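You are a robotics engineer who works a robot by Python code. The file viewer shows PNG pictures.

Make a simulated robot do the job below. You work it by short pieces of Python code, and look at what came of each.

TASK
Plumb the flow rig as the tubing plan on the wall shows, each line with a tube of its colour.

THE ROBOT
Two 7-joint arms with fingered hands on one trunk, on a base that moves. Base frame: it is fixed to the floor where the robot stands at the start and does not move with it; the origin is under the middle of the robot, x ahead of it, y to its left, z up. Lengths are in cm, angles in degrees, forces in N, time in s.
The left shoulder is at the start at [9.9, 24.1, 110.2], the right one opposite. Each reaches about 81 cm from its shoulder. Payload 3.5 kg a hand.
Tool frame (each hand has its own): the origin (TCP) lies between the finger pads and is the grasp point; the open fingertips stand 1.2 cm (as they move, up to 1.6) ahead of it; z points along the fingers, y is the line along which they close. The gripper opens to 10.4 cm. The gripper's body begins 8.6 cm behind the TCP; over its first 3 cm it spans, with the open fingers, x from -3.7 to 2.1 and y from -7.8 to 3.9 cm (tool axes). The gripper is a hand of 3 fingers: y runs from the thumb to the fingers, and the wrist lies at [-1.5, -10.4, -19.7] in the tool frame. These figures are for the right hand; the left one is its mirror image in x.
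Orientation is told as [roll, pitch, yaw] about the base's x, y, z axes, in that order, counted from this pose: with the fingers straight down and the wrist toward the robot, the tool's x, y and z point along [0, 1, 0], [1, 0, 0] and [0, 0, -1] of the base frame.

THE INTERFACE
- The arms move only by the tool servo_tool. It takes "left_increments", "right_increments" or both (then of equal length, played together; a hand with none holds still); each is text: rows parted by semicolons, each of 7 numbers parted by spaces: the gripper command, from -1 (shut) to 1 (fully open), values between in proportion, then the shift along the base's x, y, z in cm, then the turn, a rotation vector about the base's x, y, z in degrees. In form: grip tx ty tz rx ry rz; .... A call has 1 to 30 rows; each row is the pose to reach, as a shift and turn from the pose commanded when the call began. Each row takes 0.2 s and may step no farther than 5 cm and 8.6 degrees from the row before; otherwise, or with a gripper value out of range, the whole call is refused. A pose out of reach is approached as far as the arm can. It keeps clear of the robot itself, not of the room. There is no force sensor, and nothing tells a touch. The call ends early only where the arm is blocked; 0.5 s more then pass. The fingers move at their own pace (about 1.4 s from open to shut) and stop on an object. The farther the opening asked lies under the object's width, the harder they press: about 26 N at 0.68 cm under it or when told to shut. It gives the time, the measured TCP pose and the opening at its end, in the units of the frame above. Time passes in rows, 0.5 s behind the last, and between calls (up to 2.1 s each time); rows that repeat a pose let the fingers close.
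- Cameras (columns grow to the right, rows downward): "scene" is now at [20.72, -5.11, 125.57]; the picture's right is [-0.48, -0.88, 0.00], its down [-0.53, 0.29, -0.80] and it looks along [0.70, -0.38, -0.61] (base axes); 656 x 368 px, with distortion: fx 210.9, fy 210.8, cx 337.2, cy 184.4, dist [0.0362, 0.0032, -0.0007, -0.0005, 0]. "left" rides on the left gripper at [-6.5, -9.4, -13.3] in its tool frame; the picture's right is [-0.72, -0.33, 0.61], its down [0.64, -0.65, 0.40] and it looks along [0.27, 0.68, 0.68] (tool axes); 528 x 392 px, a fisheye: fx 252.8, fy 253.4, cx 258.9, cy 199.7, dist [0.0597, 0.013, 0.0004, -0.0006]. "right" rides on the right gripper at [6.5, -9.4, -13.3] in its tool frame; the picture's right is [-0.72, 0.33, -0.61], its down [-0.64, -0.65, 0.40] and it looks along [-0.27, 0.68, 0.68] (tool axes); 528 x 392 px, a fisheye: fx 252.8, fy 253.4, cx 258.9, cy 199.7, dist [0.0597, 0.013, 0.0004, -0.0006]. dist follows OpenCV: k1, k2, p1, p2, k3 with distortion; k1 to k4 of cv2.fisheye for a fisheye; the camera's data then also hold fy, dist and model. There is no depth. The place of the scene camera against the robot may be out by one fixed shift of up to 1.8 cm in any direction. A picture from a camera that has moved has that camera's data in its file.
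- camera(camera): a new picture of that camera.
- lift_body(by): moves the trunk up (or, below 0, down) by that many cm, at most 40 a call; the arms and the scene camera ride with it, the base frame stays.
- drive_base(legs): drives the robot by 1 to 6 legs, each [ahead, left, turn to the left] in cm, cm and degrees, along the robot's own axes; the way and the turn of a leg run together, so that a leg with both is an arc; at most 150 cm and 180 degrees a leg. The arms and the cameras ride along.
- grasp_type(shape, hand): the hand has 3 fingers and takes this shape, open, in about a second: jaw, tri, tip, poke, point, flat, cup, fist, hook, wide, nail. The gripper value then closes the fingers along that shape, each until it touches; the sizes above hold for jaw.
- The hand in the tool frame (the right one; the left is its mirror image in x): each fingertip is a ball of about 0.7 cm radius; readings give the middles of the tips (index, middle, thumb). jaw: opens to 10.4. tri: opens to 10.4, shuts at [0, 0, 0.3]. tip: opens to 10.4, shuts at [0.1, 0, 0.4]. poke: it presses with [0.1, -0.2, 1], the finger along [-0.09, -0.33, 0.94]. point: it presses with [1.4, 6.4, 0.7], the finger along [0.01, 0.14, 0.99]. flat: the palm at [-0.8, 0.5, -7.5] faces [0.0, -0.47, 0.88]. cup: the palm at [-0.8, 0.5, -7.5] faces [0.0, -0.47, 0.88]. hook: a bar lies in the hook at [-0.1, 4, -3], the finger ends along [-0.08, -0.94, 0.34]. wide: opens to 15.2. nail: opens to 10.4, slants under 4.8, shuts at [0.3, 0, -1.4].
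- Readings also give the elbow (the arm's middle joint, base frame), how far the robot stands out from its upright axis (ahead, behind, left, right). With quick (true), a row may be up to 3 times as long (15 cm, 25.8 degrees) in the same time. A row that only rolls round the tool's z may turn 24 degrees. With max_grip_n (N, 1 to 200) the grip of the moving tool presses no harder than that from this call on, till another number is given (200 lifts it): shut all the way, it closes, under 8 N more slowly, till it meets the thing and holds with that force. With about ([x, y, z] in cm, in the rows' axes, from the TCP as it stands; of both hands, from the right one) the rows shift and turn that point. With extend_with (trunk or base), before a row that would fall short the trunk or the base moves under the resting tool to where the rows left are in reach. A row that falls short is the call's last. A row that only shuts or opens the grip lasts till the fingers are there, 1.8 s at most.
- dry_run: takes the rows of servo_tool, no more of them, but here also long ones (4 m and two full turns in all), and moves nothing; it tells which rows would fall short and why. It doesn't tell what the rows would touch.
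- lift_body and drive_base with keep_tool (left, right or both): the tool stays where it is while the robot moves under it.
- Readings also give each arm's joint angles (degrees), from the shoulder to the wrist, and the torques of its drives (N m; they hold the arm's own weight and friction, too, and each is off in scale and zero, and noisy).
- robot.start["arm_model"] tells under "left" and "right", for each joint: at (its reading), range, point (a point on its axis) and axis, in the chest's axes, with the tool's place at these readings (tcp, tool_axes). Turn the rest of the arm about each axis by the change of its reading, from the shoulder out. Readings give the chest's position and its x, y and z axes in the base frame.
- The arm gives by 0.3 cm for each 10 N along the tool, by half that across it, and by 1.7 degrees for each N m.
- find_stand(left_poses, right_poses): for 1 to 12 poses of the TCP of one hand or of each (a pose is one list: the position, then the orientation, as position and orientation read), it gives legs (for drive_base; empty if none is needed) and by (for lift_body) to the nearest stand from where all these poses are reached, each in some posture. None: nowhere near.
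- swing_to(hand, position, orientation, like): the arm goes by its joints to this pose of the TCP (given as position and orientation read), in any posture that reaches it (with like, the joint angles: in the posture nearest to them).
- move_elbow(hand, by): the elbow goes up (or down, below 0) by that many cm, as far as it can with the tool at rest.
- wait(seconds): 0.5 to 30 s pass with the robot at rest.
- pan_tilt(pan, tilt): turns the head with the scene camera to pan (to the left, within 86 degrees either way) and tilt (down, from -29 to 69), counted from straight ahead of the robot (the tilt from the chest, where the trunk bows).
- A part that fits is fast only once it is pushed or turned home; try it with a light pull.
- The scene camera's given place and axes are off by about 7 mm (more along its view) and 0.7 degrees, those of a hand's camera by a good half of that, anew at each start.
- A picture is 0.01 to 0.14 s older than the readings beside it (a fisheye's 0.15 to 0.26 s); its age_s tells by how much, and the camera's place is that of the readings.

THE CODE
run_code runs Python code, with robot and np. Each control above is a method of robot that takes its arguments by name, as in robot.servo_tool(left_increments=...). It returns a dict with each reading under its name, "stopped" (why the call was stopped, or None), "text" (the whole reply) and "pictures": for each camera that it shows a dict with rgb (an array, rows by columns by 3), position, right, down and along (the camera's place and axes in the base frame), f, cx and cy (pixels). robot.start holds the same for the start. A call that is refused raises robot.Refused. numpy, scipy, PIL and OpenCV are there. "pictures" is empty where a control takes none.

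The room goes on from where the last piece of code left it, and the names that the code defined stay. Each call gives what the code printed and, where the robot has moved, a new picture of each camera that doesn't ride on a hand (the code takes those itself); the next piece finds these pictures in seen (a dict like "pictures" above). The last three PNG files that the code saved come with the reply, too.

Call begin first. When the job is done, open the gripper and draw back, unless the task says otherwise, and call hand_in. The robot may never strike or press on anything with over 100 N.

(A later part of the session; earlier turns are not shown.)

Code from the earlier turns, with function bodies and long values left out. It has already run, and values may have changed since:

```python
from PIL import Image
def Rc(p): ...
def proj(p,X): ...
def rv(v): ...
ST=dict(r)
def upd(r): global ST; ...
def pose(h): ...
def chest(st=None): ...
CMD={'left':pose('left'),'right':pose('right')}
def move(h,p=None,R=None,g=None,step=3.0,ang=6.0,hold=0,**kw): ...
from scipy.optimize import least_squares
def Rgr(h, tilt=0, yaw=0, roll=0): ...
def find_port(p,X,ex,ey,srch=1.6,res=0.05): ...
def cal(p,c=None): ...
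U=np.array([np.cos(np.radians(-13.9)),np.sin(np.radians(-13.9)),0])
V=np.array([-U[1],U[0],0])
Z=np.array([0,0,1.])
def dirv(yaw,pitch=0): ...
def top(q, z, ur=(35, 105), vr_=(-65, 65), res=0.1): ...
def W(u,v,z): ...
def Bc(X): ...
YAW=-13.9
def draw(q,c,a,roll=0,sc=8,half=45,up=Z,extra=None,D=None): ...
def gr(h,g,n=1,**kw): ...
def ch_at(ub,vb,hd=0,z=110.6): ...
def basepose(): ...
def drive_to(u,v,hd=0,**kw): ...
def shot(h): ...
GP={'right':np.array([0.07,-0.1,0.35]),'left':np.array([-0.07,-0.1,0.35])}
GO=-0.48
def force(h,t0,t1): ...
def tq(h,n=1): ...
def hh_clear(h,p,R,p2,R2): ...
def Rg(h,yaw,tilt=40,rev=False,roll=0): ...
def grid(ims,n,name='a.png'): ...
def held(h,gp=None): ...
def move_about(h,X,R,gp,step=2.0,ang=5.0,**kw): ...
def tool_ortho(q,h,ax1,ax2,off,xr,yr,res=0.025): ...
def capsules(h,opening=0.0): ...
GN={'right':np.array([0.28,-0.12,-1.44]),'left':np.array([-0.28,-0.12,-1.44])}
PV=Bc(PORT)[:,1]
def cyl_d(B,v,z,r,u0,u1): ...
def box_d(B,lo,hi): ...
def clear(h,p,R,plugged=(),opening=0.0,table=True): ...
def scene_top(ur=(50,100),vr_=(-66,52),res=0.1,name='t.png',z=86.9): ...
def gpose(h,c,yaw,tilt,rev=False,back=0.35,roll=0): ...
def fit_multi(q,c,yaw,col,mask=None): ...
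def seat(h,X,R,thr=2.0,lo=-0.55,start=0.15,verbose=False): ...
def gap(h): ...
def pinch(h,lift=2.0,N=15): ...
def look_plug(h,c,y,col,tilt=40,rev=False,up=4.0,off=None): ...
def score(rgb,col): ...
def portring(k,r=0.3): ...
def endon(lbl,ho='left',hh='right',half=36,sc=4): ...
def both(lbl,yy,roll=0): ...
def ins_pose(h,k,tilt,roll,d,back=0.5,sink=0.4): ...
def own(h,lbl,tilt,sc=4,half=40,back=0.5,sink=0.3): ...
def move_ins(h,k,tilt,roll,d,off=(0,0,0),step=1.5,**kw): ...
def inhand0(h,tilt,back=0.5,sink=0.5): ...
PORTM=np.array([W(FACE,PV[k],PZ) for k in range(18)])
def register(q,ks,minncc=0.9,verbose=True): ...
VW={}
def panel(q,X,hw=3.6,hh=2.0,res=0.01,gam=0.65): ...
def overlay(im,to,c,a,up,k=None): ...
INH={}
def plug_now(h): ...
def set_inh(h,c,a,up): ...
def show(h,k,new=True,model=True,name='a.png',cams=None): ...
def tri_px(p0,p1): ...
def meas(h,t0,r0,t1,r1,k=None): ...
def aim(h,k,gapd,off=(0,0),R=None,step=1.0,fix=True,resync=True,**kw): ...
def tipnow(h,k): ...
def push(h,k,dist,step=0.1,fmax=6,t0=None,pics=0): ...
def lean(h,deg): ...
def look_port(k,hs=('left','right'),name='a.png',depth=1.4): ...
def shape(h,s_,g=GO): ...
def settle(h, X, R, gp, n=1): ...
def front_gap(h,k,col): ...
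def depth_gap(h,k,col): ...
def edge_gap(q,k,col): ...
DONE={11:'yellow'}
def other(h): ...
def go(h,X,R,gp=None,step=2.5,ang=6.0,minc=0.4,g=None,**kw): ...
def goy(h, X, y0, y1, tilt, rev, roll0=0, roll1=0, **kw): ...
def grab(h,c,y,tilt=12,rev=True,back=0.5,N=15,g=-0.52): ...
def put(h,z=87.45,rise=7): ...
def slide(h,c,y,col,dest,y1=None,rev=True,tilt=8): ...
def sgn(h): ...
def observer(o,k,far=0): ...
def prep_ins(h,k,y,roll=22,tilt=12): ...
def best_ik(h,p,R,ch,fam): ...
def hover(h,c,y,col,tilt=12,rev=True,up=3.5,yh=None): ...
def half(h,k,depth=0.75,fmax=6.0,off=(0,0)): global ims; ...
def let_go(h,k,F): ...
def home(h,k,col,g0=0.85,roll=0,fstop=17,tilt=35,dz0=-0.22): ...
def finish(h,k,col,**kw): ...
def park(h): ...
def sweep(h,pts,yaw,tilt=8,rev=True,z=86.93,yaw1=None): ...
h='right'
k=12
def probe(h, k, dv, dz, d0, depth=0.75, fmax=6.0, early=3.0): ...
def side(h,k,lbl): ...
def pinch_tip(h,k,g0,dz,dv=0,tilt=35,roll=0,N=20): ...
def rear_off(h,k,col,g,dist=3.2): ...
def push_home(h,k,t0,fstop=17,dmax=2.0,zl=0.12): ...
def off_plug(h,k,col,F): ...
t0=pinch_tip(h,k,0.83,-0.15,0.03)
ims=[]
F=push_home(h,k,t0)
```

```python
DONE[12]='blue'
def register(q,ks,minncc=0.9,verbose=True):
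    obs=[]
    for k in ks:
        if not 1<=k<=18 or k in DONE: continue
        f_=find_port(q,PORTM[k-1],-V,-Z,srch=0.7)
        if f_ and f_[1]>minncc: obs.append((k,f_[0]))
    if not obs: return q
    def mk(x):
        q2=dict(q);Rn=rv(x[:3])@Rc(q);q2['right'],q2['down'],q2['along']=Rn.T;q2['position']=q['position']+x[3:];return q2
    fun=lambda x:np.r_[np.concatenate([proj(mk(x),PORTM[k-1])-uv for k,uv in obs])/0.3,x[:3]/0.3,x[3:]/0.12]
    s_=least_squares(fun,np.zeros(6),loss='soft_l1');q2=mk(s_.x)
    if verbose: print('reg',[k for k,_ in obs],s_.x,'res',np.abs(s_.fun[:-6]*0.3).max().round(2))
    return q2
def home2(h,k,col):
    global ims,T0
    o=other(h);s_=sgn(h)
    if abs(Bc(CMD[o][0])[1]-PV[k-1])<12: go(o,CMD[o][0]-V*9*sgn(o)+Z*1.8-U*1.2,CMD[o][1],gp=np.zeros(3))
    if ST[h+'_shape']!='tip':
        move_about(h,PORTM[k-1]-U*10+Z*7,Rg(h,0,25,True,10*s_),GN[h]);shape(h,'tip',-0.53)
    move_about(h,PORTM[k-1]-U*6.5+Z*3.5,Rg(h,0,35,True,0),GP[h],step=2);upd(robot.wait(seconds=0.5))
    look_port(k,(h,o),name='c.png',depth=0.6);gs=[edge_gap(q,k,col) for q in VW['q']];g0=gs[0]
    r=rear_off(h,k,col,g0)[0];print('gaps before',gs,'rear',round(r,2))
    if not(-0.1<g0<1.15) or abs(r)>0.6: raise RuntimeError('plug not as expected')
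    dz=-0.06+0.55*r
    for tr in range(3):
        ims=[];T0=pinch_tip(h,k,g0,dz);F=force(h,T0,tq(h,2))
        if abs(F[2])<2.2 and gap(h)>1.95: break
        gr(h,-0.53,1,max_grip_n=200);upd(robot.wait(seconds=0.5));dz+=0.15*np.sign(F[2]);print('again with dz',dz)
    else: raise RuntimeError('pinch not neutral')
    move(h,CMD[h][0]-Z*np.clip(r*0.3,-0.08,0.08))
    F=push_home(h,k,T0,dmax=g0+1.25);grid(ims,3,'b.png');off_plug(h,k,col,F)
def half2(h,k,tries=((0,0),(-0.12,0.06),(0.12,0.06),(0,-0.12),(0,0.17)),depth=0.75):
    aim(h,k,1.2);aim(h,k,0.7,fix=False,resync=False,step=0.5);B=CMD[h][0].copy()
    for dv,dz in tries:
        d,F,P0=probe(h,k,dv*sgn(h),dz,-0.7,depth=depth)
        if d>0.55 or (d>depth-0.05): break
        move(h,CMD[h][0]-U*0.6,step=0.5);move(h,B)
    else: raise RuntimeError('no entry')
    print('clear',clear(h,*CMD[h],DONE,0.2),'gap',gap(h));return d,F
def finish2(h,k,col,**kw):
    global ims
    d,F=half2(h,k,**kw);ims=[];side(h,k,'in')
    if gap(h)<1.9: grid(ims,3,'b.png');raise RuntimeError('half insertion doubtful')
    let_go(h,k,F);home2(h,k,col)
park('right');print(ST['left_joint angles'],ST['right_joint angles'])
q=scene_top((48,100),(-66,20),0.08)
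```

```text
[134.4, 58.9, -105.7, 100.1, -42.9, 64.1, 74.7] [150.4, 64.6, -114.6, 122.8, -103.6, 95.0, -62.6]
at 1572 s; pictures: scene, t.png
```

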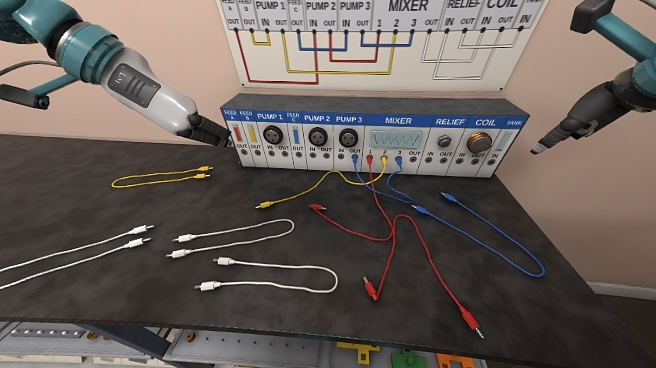

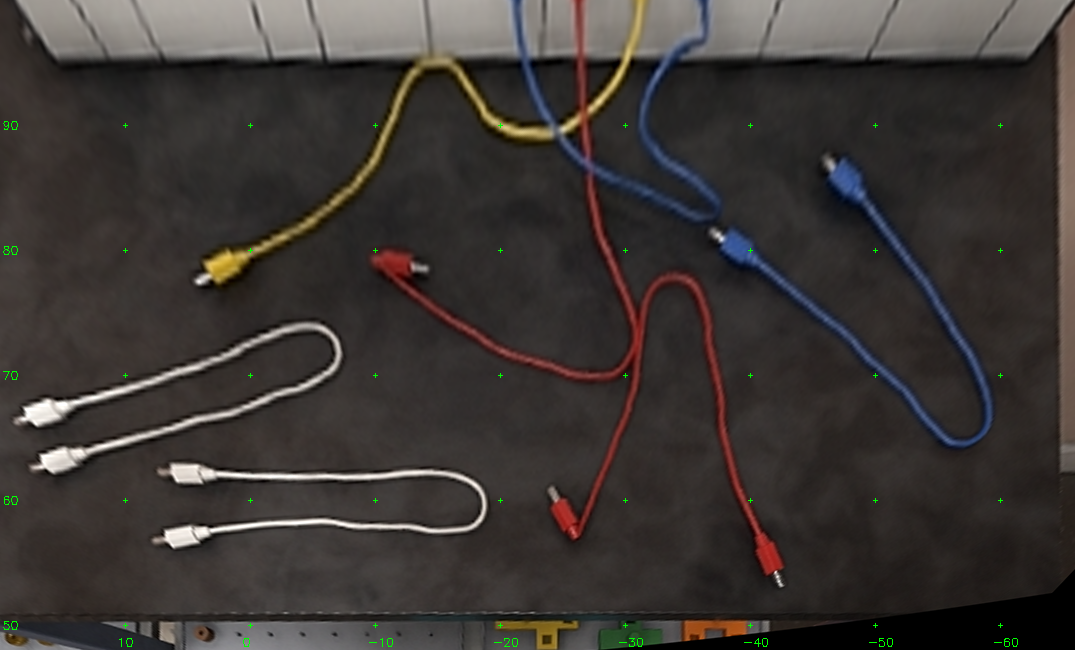

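```python
f_=lambda x:x and x[0]
for b in [(21,-33,-12),(21,-33,-22),(21,-25,-20),(21,-20,-12),(21,-20,-25)]:
    ch=ch_at(*b,112);out=[]
    for (u,v,yy) in [(80.3,-39,55),(76,-43.5,20),(76,-43.5,0),(76,-43.5,-20),(85.8,-47.5,38),(72,-44,0)]:
        p_,R_,X=gpose('left',W(u,v,87),yy,12,True,0.5);out.append(f_(best_ik('left',p_,R_,ch,'B')))
    print(b,out)
ch=chest();out=[]
for (u,v,yy) in [(80.3,-39,55),(76,-43.5,0),(76,-43.5,-20),(85.8,-47.5,38)]:
    p_,R_,X=gpose('right',W(u,v,87),yy,8,True,0.5);out.append(best_ik('right',p_,R_,ch,'B'))
print(out)
for k in (8,6,4,1):
    ch=ch_at(21,PV[k-1]-3,-12,112);ch2=ch_at(21,PV[k-1]-12,-5,112)
    o='right';RO=Rgr(o,62,59,-35);T=W(82.5,PV[k-1]-5.5,94.8);pi,Ri=ins_pose('left',k,12,-22,0)
    print(k,best_ik(o,T,RO,ch,'B'),best_ik(o,T,RO,ch2,'B'),f_(best_ik('left',pi,Ri,ch,'B')),f_(best_ik('left',pi,Ri,ch2,'B')))
```

```text
(21, -33, -12) [None, None, 6, 13, None, 6]
(21, -33, -22) [None, 7, 13, 18, None, 13]
(21, -25, -20) [None, None, None, 9, None, 1]
(21, -20, -12) [None, None, None, None, None, None]
(21, -20, -25) [None, None, None, 5, None, None]
[(33, [105.0, 42.0, -110.0, 109.0, -131.0, 80.0, -62.0]), (19, [115.0, 30.0, -123.0, 101.0, -100.0, 96.0, -13.0]), (16, [114.0, 25.0, -124.0, 90.0, -88.0, 99.0, -2.0]), (35, [104.0, 44.0, -109.0, 93.0, -127.0, 80.0, -63.0])]
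8 (35, [94.0, 12.0, -80.0, 67.0, -67.0, 57.0, 26.0]) (34, [94.0, 11.0, -81.0, 72.0, -76.0, 51.0, 39.0]) 25 23
6 (35, [94.0, 12.0, -80.0, 67.0, -67.0, 57.0, 26.0]) (34, [94.0, 11.0, -81.0, 72.0, -76.0, 51.0, 39.0]) 25 23
4 (35, [94.0, 12.0, -80.0, 67.0, -67.0, 57.0, 26.0]) (34, [94.0, 11.0, -81.0, 72.0, -76.0, 51.0, 39.0]) 25 23
1 (35, [94.0, 12.0, -80.0, 67.0, -67.0, 57.0, 26.0]) (34, [94.0, 11.0, -81.0, 72.0, -76.0, 51.0, 39.0]) 25 23
at 1572 s; pictures: none, as the robot has not moved
```

```python
h='right';ims=[]
drive_to(21,-10,5)
slide(h,W(80.3,-39,87),55,'blue',W(76,-44.5,87),30)
c,y,e=hover(h,W(76,-44.5,87),30,'blue');grid(ims,2)
ch=chest()
for (u,v,yy) in [(82,-20.5,10),(82,-20.5,0),(80,-30,20)]:
    p_,R_,X=gpose('right',W(u,v,87.4),yy,12,True,0.5);print(best_ik('right',p_,R_,ch,'B'))
```

```text
base [ 21.1 -10.4   4.7]
plug [ 79.85 -38.98  87.  ] 55.9 fit 0.161
gap 2.06
plug [ 76.09 -44.37  87.  ] 31.8 fit 0.147
(21, [110.0, 11.0, -119.0, 79.0, -103.0, 94.0, -23.0])
(18, [109.0, 7.0, -119.0, 71.0, -97.0, 97.0, -19.0])
(24, [112.0, 33.0, -118.0, 101.0, -116.0, 91.0, -29.0])
at 1592 s; pictures: scene, a.png
```

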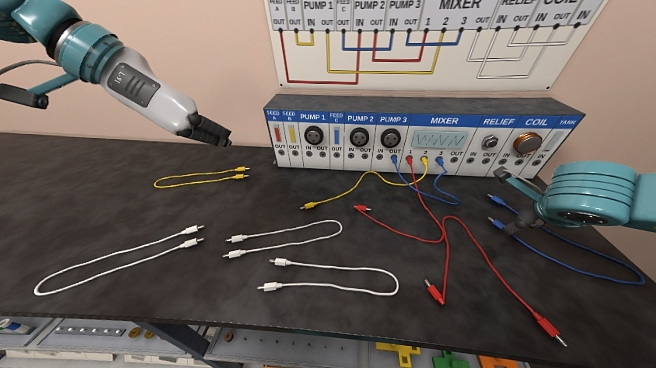

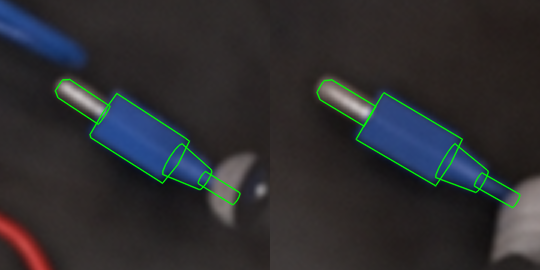

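```python
ims=[];grab(h,c,y)
go(h,W(76,-42,90.5),CMD[h][1],step=1.5)
go(h,W(80,-21,90.5),Rg(h,25,12,True),step=2)
go(h,W(82.5,-20,89.5),Rg(h,8,12,True),step=1.5)
put(h)
go(h,W(72,-42,108),Rg(h,35,20,True),gp=np.zeros(3))
grid(ims,2)
drive_to(21,-25,-8)
q=scene_top((48,100),(-66,20),0.08)
```

```text
touch dz -0.15 [-0.0, -0.4, -0.4, -0.7, -1.5] z 86.82
gap 2.48 2.32
put at [ 82.5  -20.    87.45] gap 2.24
base [ 21.  -24.6  -8.1]
at 1621 s; pictures: scene, a.png, t.png
```

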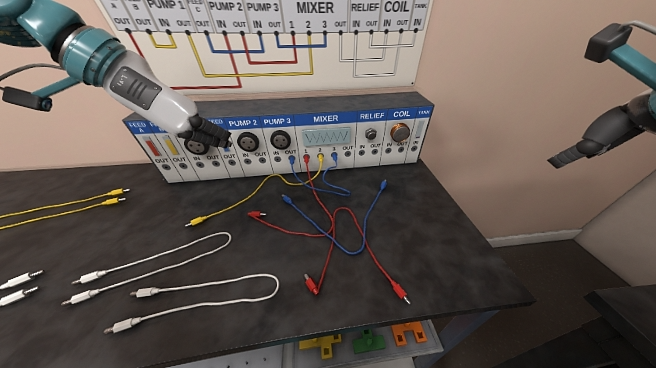

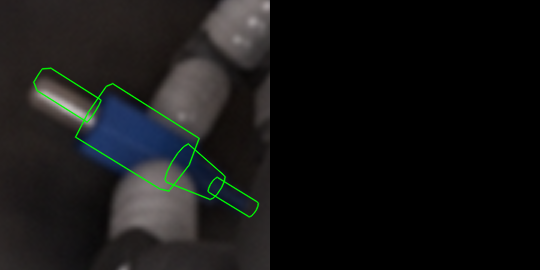

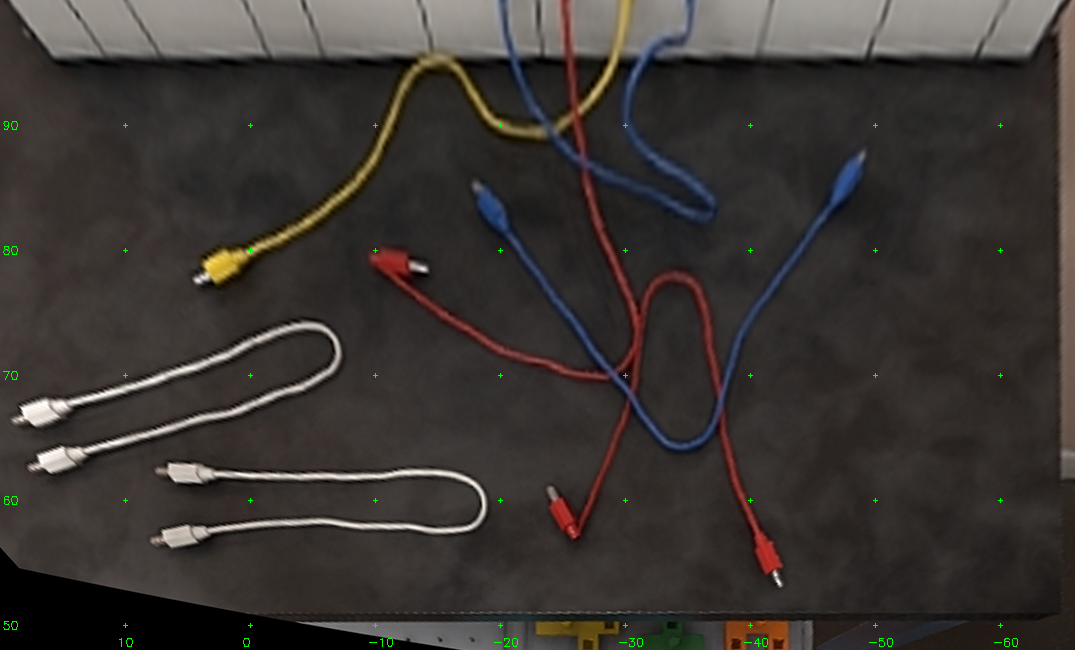

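```python
def stands(h,plugs,cands,tilt=12):
    for b in cands:
        ch=ch_at(*b,112);out=[]
        for (u,v,yy) in plugs:
            p_,R_,X=gpose(h,W(u,v,87),yy,tilt,True,0.5);out.append(f_(best_ik(h,p_,R_,ch,'B')))
        print(b,out)
stands('left',[(83.3,-19.3,32)],[(21,-25,-8),(21,-33,-8),(21,-33,-15),(21,-28,-15),(21,-34,0)])
drive_to(21,-32,-10)
h='left';ims=[]
go(h,W(76,-12,104),Rg(h,20,20,True),gp=np.zeros(3));print(ST['left_joint angles'])
c,y,e=hover(h,W(83.3,-19.3,87),32,'blue');grid(ims,2);print(ST['left_joint angles'])
```

```text
(21, -25, -8) [3]
(21, -33, -8) [9]
(21, -33, -15) [11]
(21, -28, -15) [9]
(21, -34, 0) [6]
base [ 20.8 -32.1 -10.1]
[138.6, 30.7, -123.9, 100.0, -79.8, 110.4, 1.4]
plug [ 83.36 -19.65  87.  ] 33.8 fit 0.262
[112.0, 8.8, -124.9, 59.0, -76.0, 104.4, -1.8]
at 1634 s; pictures: scene, a.png
```

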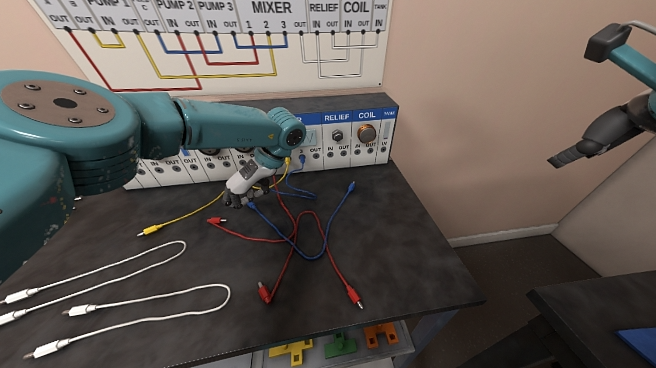

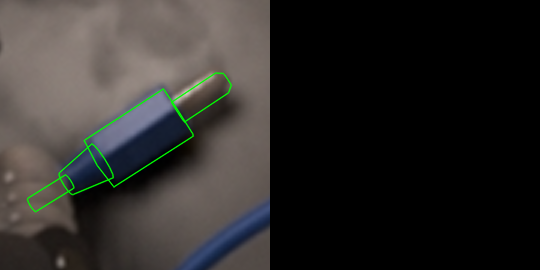

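```python
ims=[];grab(h,c,y);grid(ims,1,'b.png')
k=8
prep_ins(h,k,y)
```

```text
touch dz -0.45 [0.3, 0.5, 0.4, 0.3, 0.4, -0.1, -0.5, -3.3] z 86.70
gap 2.52 2.38
gap 2.38 [116.8, 28.7, -120.8, 69.5, -86.3, 78.5, -35.6]
reg [6, 7, 8] [ 0.11  0.05  0.12 -0.04  0.   -0.02] res 0.16
model tip/rear px [[[510, 200], [81, 201]], [[1216, 199], [798, 201]]]
at 1663 s; pictures: scene, b.png, a.png
```

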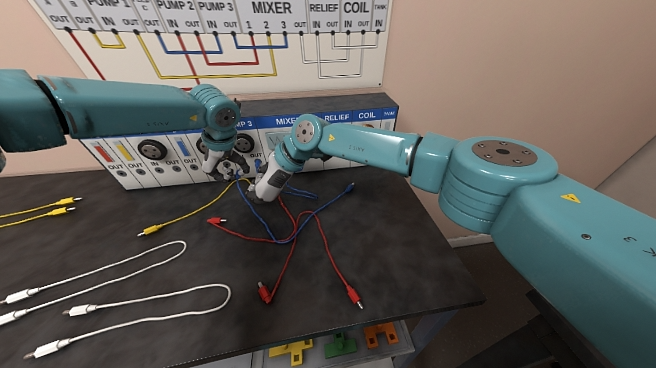

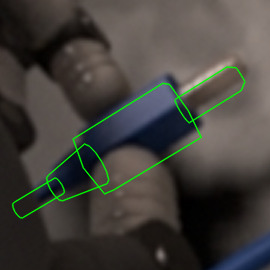

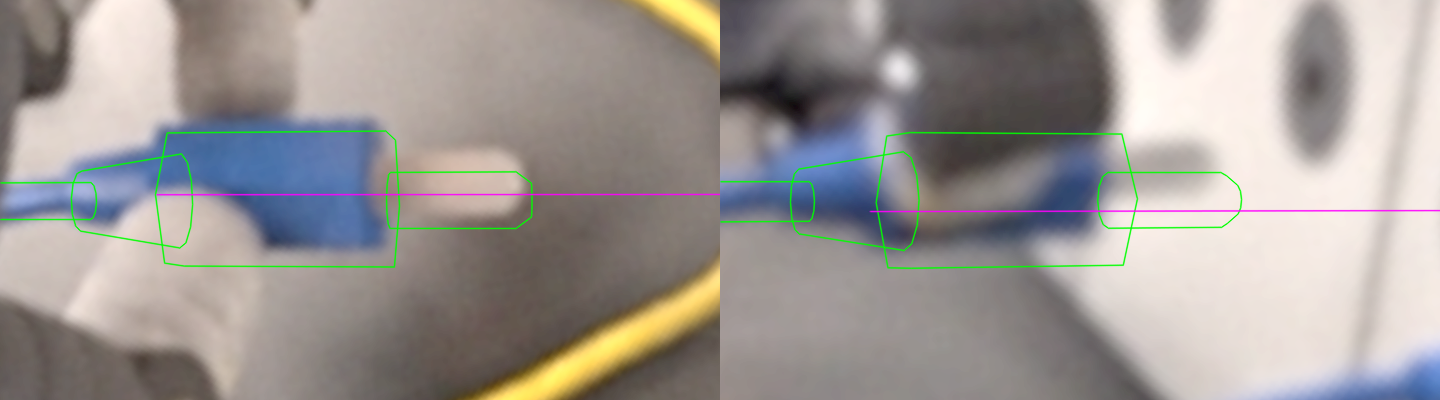

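```python
meas(h,(503,182),(75,192),(1192,168),(775,182),k)
aim(h,k,1.6);upd(robot.wait(seconds=0.5));show(h,k);print(clear(h,CMD[h][0]+U*2.35,CMD[h][1],DONE,0.2),ST[h+'_joint angles'])
```

```text
len 4.39 yaw 0.9 pitch 2.0 in-hand [-0.35  0.03  0.16] [-0.98  0.    0.17]
tip-port [-3.31  0.09  0.41]
reg [8] [ 0.07 -0.02  0.12 -0.02  0.03  0.02] res 0.03
model tip/rear px [[[510, 200], [87, 200]], [[1213, 200], [803, 200]]]
(-0.12, 'p3') [113.9, 24.7, -119.6, 58.9, -84.2, 79.9, -43.1]
at 1664 s; pictures: scene, a.png
```

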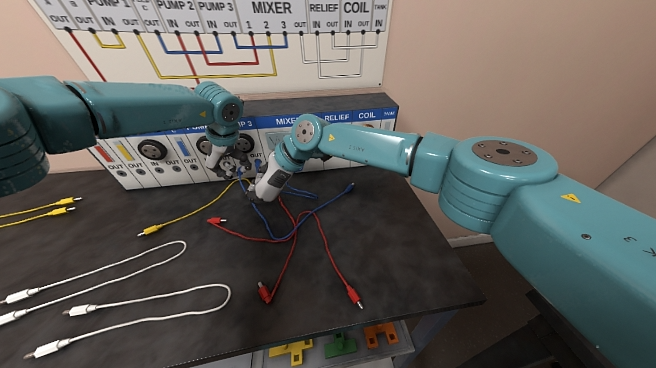

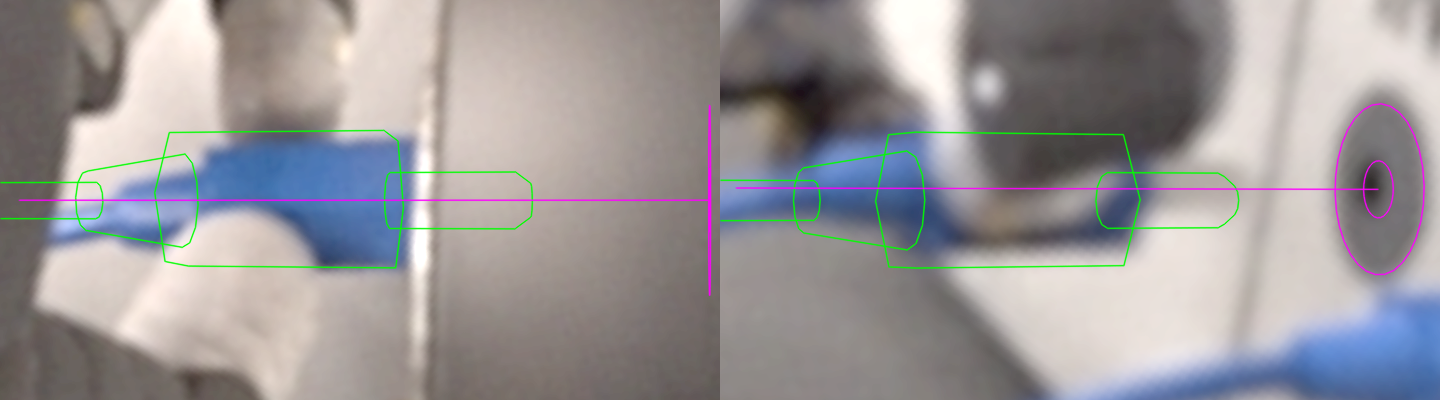

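```python
PITCH=0
def aim(h,k,gapd,off=(0,0),R=None,step=1.0,fix=True,resync=True,**kw):
    if resync: CMD[h]=pose(h)
    c,a,up=INH[h];Rc_=CMD[h][1] if R is None else R
    Ut=U*np.cos(np.radians(PITCH))+Z*np.sin(np.radians(PITCH))
    if fix:
        aw=Rc_@a;w=np.cross(aw,Ut);Rc_=rv(w/max(np.linalg.norm(w),1e-9)*np.degrees(np.arcsin(min(1,np.linalg.norm(w)))))@Rc_
    tip=c+a*2.5
    return move_about(h,PORTM[k-1]+W(-gapd,off[0],off[1]),Rc_,tip,step=step,ang=3,**kw)
PITCH=3
aim(h,k,2.2);upd(robot.wait(seconds=1.0));show(h,k);print(clear(h,CMD[h][0]+U*2.95,CMD[h][1],DONE,0.2),tipnow(h,k))
for kk in (8,7,6,5,4,3,2,1): print(kk,[clear('left',*ins_pose('left',kk,t,-22,-0.7),{j:1 for j in range(kk+1,13)},0.2) for t in (12,15,18)])
```

```text
reg [7] [ 0.02  0.03  0.14 -0.03  0.03 -0.  ] res 0.02
model tip/rear px [[[510, 198], [86, 203]], [[1216, 194], [800, 213]]]
(0.16, 'p3') [-2.33 -0.06  0.05]
8 [(-1.2, 'p3'), (-0.99, 'p3'), (-0.81, 'p3')]
7 [(-0.97, 'p2'), (-0.66, 'p2'), (-0.35, 'p2')]
6 [(-1.2, 'p2'), (-0.99, 'p2'), (-0.81, 'p2')]
5 [(-0.86, 'p1'), (-0.52, 'p1'), (-0.24, 'p1')]
4 [(-0.97, 'p1'), (-0.66, 'p1'), (-0.35, 'p1')]
3 [(-1.2, 'p1'), (-0.99, 'p1'), (-0.81, 'p1')]
2 [(0.04, 'rig'), (0.05, 'rig'), (0.05, 'rig')]
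1 [(0.04, 'rig'), (0.05, 'rig'), (0.05, 'rig')]
at 1666 s; pictures: scene, a.png
```

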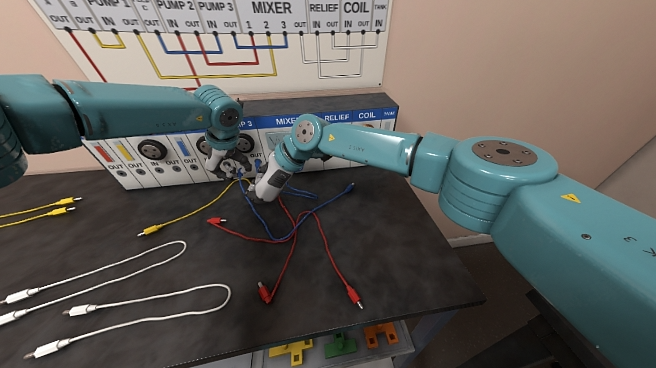

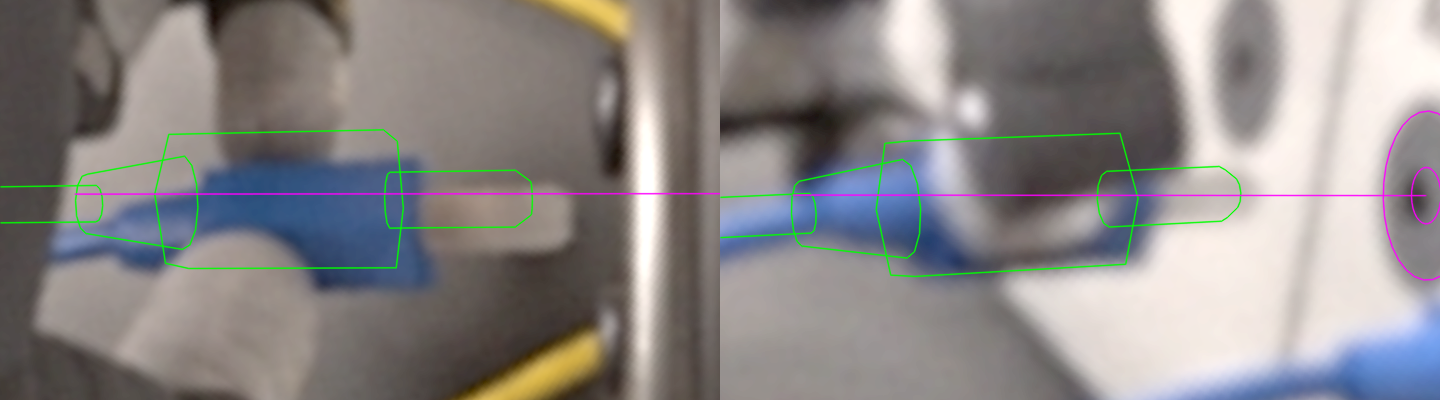

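```python
c_,a_,up_=INH[h];INH[h]=(c_+a_*0.15,a_,up_)
finish2(h,k,'blue',depth=0.65)
```

```text
-0.5:[0.  0.2 0.1] -0.3:[-0.   0.2  0. ] -0.1:[ 0.3  0.1 -0.4] 0.0:[0.2 0.4 0.1] 0.1:[ 0.2  0.6 -0. ] 0.2:[ 1.5  0.2 -0. ] 0.3:[ 2.1 -0.2  0.5] 0.4:[ 2.8 -0.4 -0.2] 0.5:[3.2 0.1 0.4] 0.6:[ 3.   0.4 -0.5] 0.7:[3.5 0.4 0.3] tip [0.73 0.12 0.18]
clear (0.36, 'p3') gap 2.15
gaps before [0.71, 0.77] rear -0.03
bias [-0.11 -0.16 -0.  ]
pinched 2.2 [ 0.6 -0.  -0.4] [ 0.5 -0.5 -0.8]
d 1.36 2/-1/-0 5/-1/-0 7/-1/-0 8/-1/-1 10/-1/-1 11/-1/-1 11/-2/-1 10/0/-1 9/0/-1 9/-0/-1 10/0/-2 11/1/-1 11/1/-1 12/1/-1 14/0/-2 15/1/-1 18/1/-3 gap 2.28 tot [0.02 0.  ]
gaps [0.04, 0.08]
at 1724 s; pictures: scene, c.png, b.png, a.png
```

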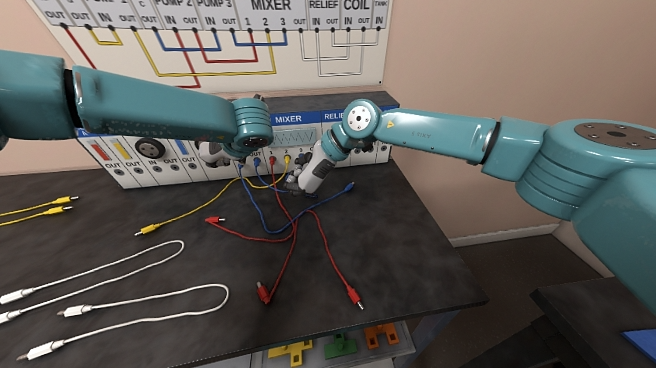

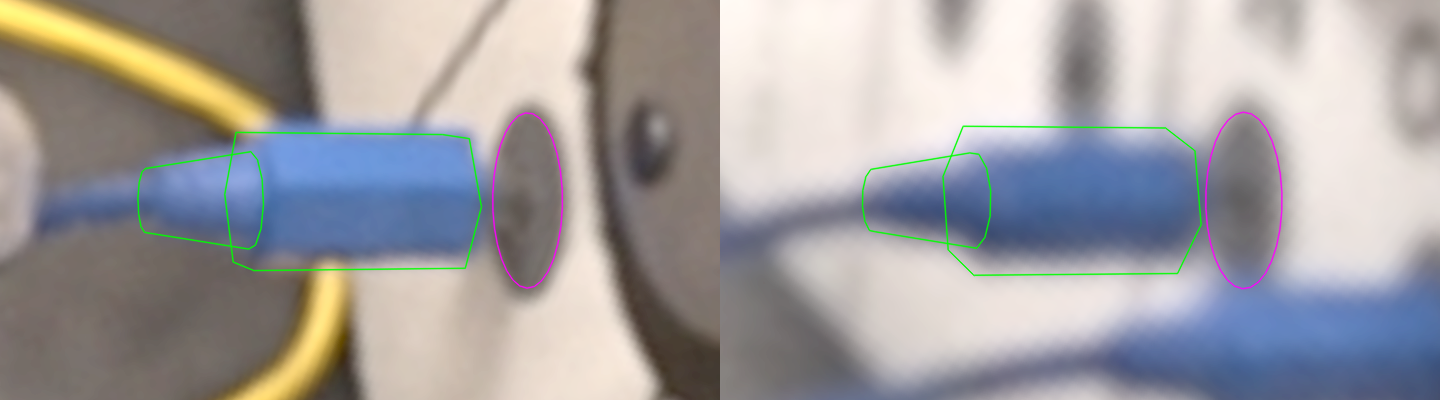

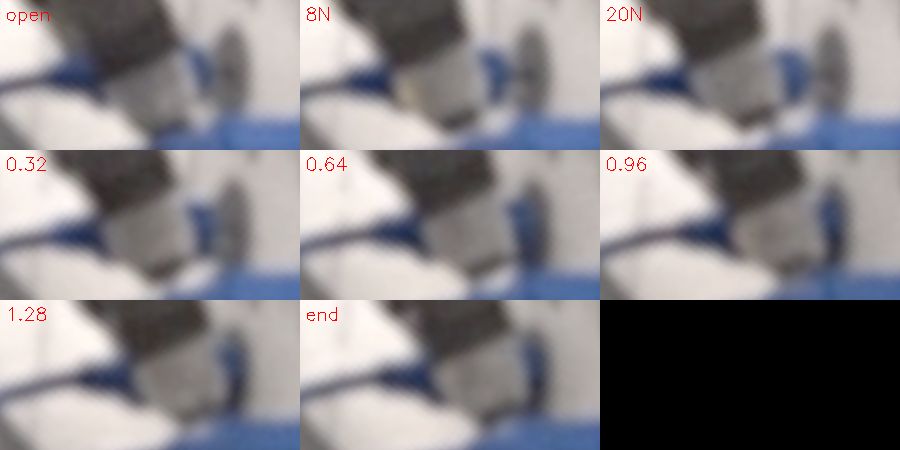

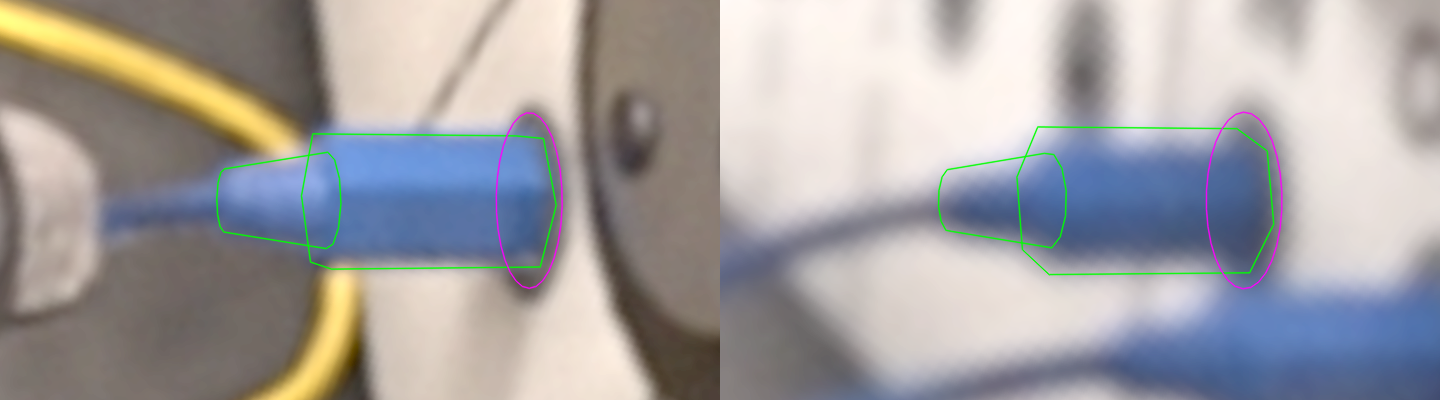

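```python
DONE[8]='blue';park('left')
q=scene_top((48,100),(-66,20),0.08)
```

```text
at 1731 s; pictures: scene, t.png
```

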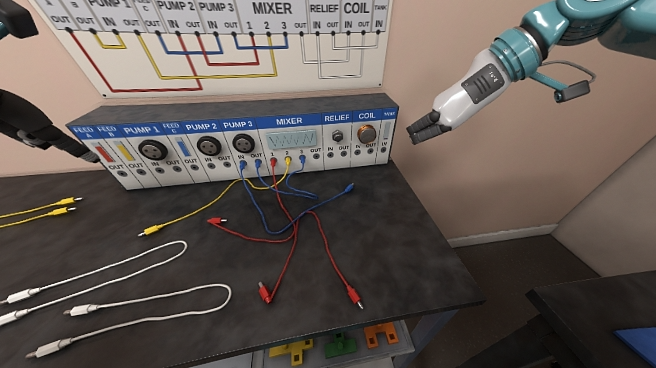

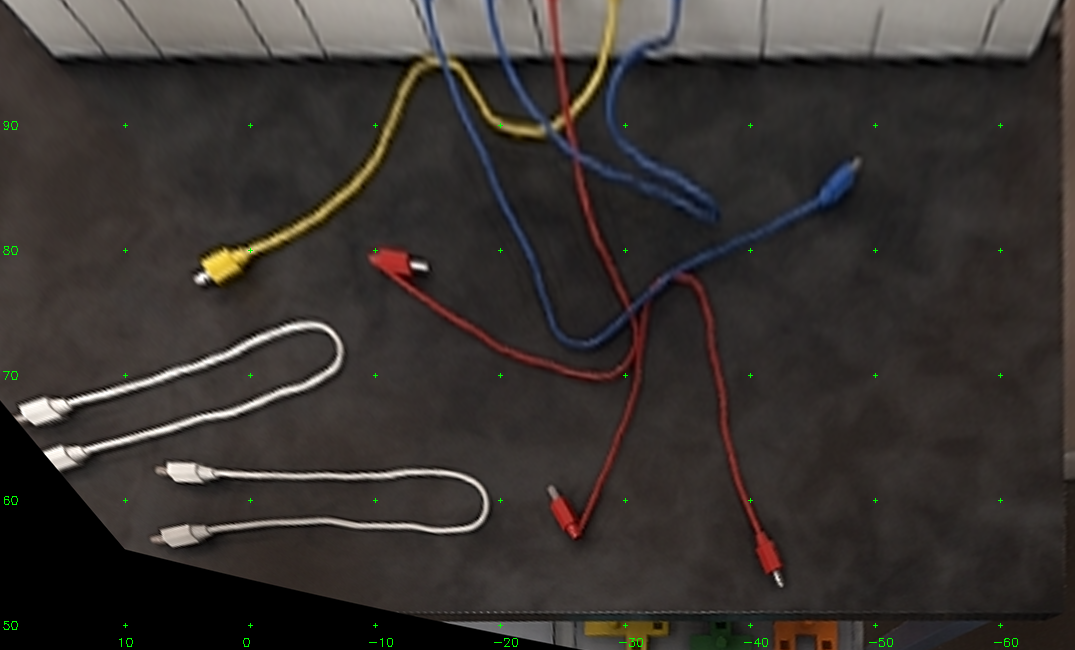

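```python
def slide(h,c,y,col,dest,y1=None,rev=True,tilt=8,fwd=0,dz=0.12,emax=0.3,g=GO,via=None):
    y1=y if y1 is None else y1
    if ST[h+'_shape']!='tip': shape(h,'tip')
    R_=Rg(h,y,tilt,rev);off=-dirv(y+YAW)*2.2 if rev else dirv(y+YAW)*0.5
    go(h,c+off+Z*9,R_,gp=GP[h],g=g,max_grip_n=200);go(h,c+off+Z*4,R_,gp=GP[h]);upd(robot.wait(seconds=0.5))
    q=cal(shot(h));c2,y2,e=fit_multi(q,c,y,col);print('plug',Bc(c2),round(y2,1),'fit',round(e,3))
    ims.append(draw(q,c2,dirv(y2+YAW),half=45,sc=3))
    if e>emax or np.linalg.norm(c2-c)>2.0 or abs(y2-y)>30: grid(ims,3,'b.png');raise RuntimeError('poor fit')
    R_=Rg(h,y2,tilt,rev);c2=c2+dirv(y2+YAW)*fwd
    go(h,c2+Z*2.2,R_,gp=GP[h],step=1.5)
    e=c2+Z*2.2-(pose(h)[0]+pose(h)[1]@GP[h]);zz=Z*(dz+e[2]*0.7)
    go(h,c2+zz,R_,gp=GP[h],step=0.7)
    gr(h,-1,1,max_grip_n=5);upd(robot.wait(seconds=1.0));print('gap',gap(h))
    for (u,v,yy) in (via or []): go(h,W(u,v,87.0)+zz,Rg(h,yy,tilt,rev),gp=GP[h],step=0.8,ang=3)
    D=np.r_[dest[:2],87.0]+dirv(y1+YAW)*fwd
    go(h,D+zz,Rg(h,y1,tilt,rev),gp=GP[h],step=0.8,ang=3);print('gap',gap(h))
    gr(h,-0.5,1,max_grip_n=200);upd(robot.wait(seconds=0.5))
    go(h,np.r_[D[:2],96.0],CMD[h][1],gp=GP[h])
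drive_to(21,-24,-8)
stands('left',[(79,-12,-100),(79.5,-12,5)],[basepose()],8)
h='left';ims=[]
go(h,W(76,-6,102),Rg(h,-60,15,True),gp=np.zeros(3))
slide(h,W(79,-11.9,87),-100,'red',W(80,-12,87),10,fwd=0.45,dz=0.22,g=-0.54,via=[(80.5,-12,-45)])
c,y,e=hover(h,W(80,-12,87),10,'red',tilt=14);grid(ims,2)
```

```text
base [ 21.4 -24.4  -8.1]
(np.float64(21.350621380871427), np.float64(-24.4159674526871), -8.1) [30, 17]
plug [ 78.37 -11.82  87.  ] -99.6 fit 0.266
gap 1.99
gap 1.95
plug [ 79.95 -11.44  87.  ] -35.9 fit 0.297
at 1759 s; pictures: scene, a.png
```

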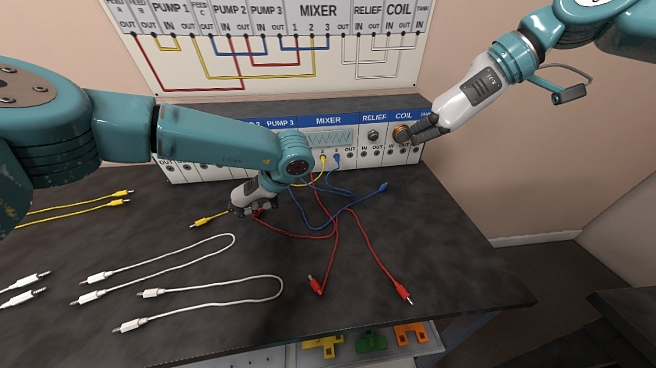

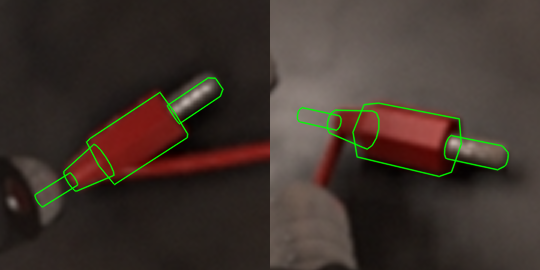

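```python
ims=[];c,y,e=hover(h,c,y,'red',tilt=14)
q=cal(shot(h));im=top(q,86.7,(72,88),(-20,-4),0.03)
Image.fromarray(im).save('b.png');grid(ims,1)
```

```text
plug [ 79.85 -11.4   87.  ] -34.6 fit 0.207
at 1764 s; pictures: scene, b.png, a.png
```

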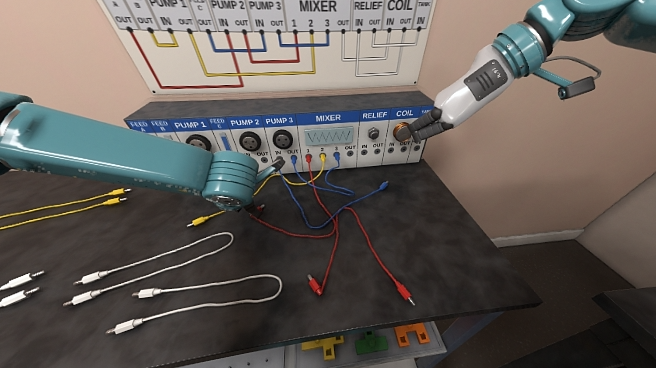

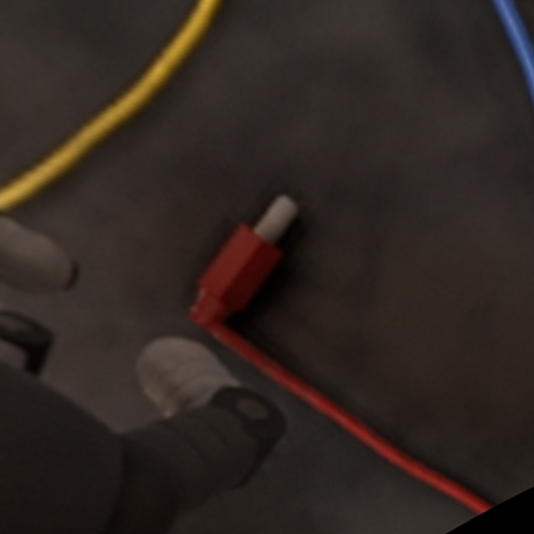

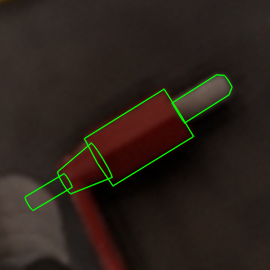

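```python
def prep_ins(h,k,y,roll=22,tilt=12,back=0.45,d=4.6):
    s_=sgn(h);p_,R_=ins_pose(h,k,tilt,roll*s_,d);X=p_+R_@GN[h]
    X0=CMD[h][0]+CMD[h][1]@GN[h]
    go(h,np.r_[X0[:2],92.5],CMD[h][1],step=1.5)
    goy(h,X-U*3+Z*0.5,y,0,tilt,True,0,roll*s_,step=2,ang=4)
    go(h,X,R_,step=1.5);print('gap',gap(h),ST[h+'_joint angles'])
    observer(other(h),k);upd(robot.wait(seconds=1.0))
    set_inh(h,*inhand0(h,tilt,back,0.3));show(h,k)
ims=[];grab(h,c,y,tilt=14,back=0.45);grid(ims,1,'b.png')
k=7;PITCH=0
prep_ins(h,k,y,tilt=14)
```

```text
touch dz -0.25 [-0.5, -0.4, -0.1, -0.3, -0.4, -1.9] z 86.71
gap 2.61 2.39
gap 2.52 [112.9, 22.6, -112.9, 66.6, -91.6, 82.4, -31.6]
reg [5, 6, 7] [ 0.05  0.09  0.   -0.03 -0.02 -0.05] res 0.18
model tip/rear px [[[511, 200], [80, 200]], [[1217, 200], [798, 201]]]
at 1789 s; pictures: scene, b.png, a.png
```

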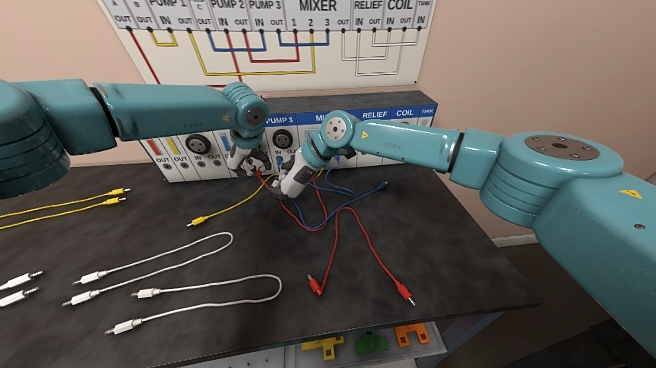

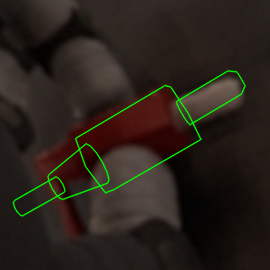

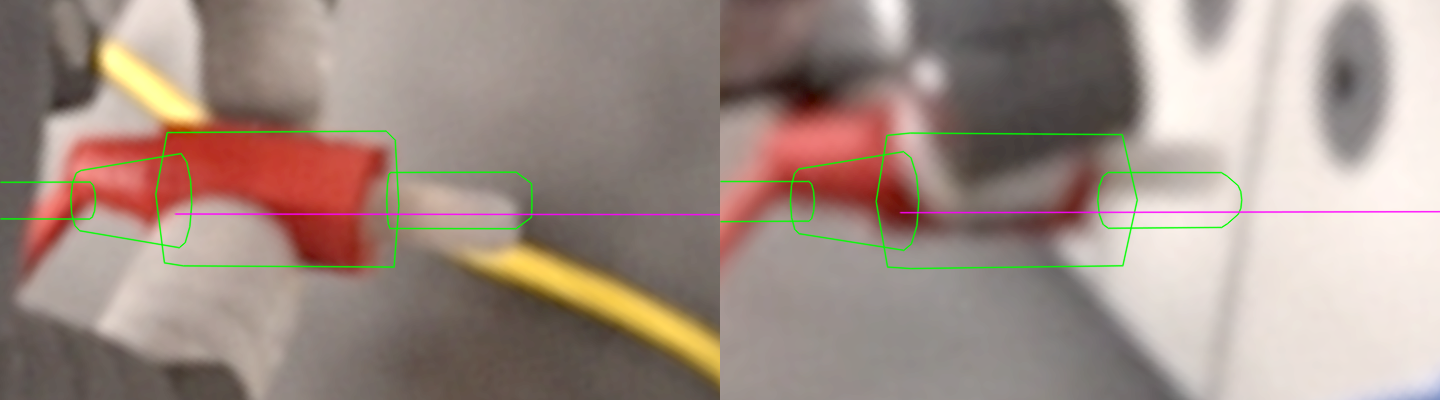

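```python
meas(h,(497,222),(78,166),(1190,168),(772,150),k)
aim(h,k,2.4);upd(robot.wait(seconds=1.0));show(h,k);print(clear(h,CMD[h][0]+U*3.1,CMD[h][1],DONE,0.2),ST[h+'_joint angles'],gap(h))
```

```text
len 4.24 yaw -7.5 pitch 0.8 in-hand [-0.17 -0.11  0.08] [-0.95 -0.13  0.28]
tip-port [-3.68 -0.1   0.46]
reg [7] [-0.08  0.09  0.02 -0.01 -0.   -0.04] res 0.02
model tip/rear px [[[510, 201], [85, 199]], [[1215, 200], [801, 200]]]
(0.14, 'p2') [111.0, 17.7, -112.6, 56.9, -89.6, 84.9, -29.5] 2.49
at 1791 s; pictures: scene, a.png
```

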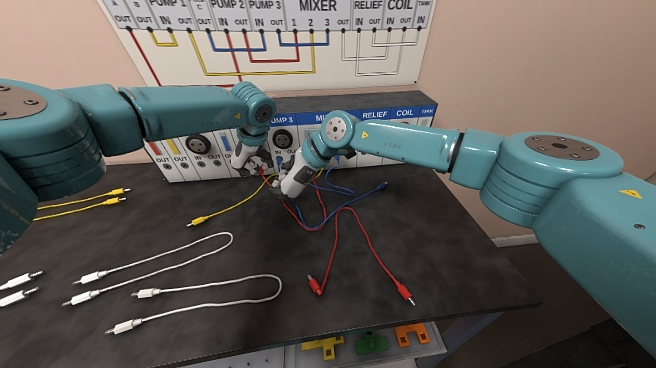

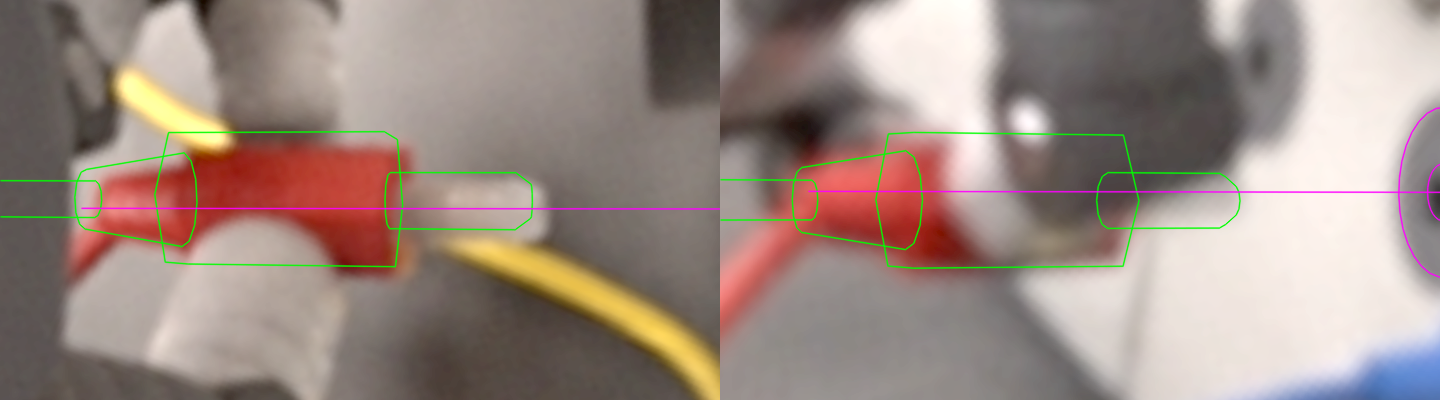

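```python
meas(h,(527,211),(100,207),(1215,198),(800,198),k)
PITCH=1
finish2(h,k,'red',depth=0.65)
```

```text
len 4.42 yaw -0.4 pitch 0.4 in-hand [-0.23 -0.14  0.11] [-0.95 -0.13  0.27]
tip-port [-2.35  0.06 -0.13]
-0.5:[-0.2 -0.1  0. ] -0.3:[ 0.1 -0.1 -0.1] -0.1:[-0.  -0.1 -0.4] 0.0:[ 0.2  0.1 -0.3] 0.1:[ 0.6  0.2 -0.5] 0.2:[ 0.7  0.3 -0.2] 0.3:[ 0.7  0.4 -0. ] 0.4:[ 2.4  0.4 -0.2] 0.5:[ 3.2  1.1 -0.1] 0.6:[ 2.9  1.1 -0.4] 0.7:[ 2.8  0.6 -0.1] tip [ 0.65 -0.25 -0.18]
clear (0.26, 'p2') gap 2.17
gaps before [0.79, 0.79] rear -0.24
bias [ 0.    0.03 -0.15]
pinched 2.2 [0.3 0.1 0.1] [-0.5  0.8  0. ]
d 1.44 3/1/0 3/0/1 6/0/-0 6/0/1 8/1/-0 8/1/-0 11/0/-1 10/-0/-0 10/-0/0 12/0/0 9/1/0 9/1/0 9/1/-1 11/1/-0 11/1/0 14/1/0 16/-0/0 18/1/-0 gap 2.25 tot [-0.   -0.03]
gaps [0.02, 0.09]
at 1852 s; pictures: scene, c.png, b.png, a.png
```

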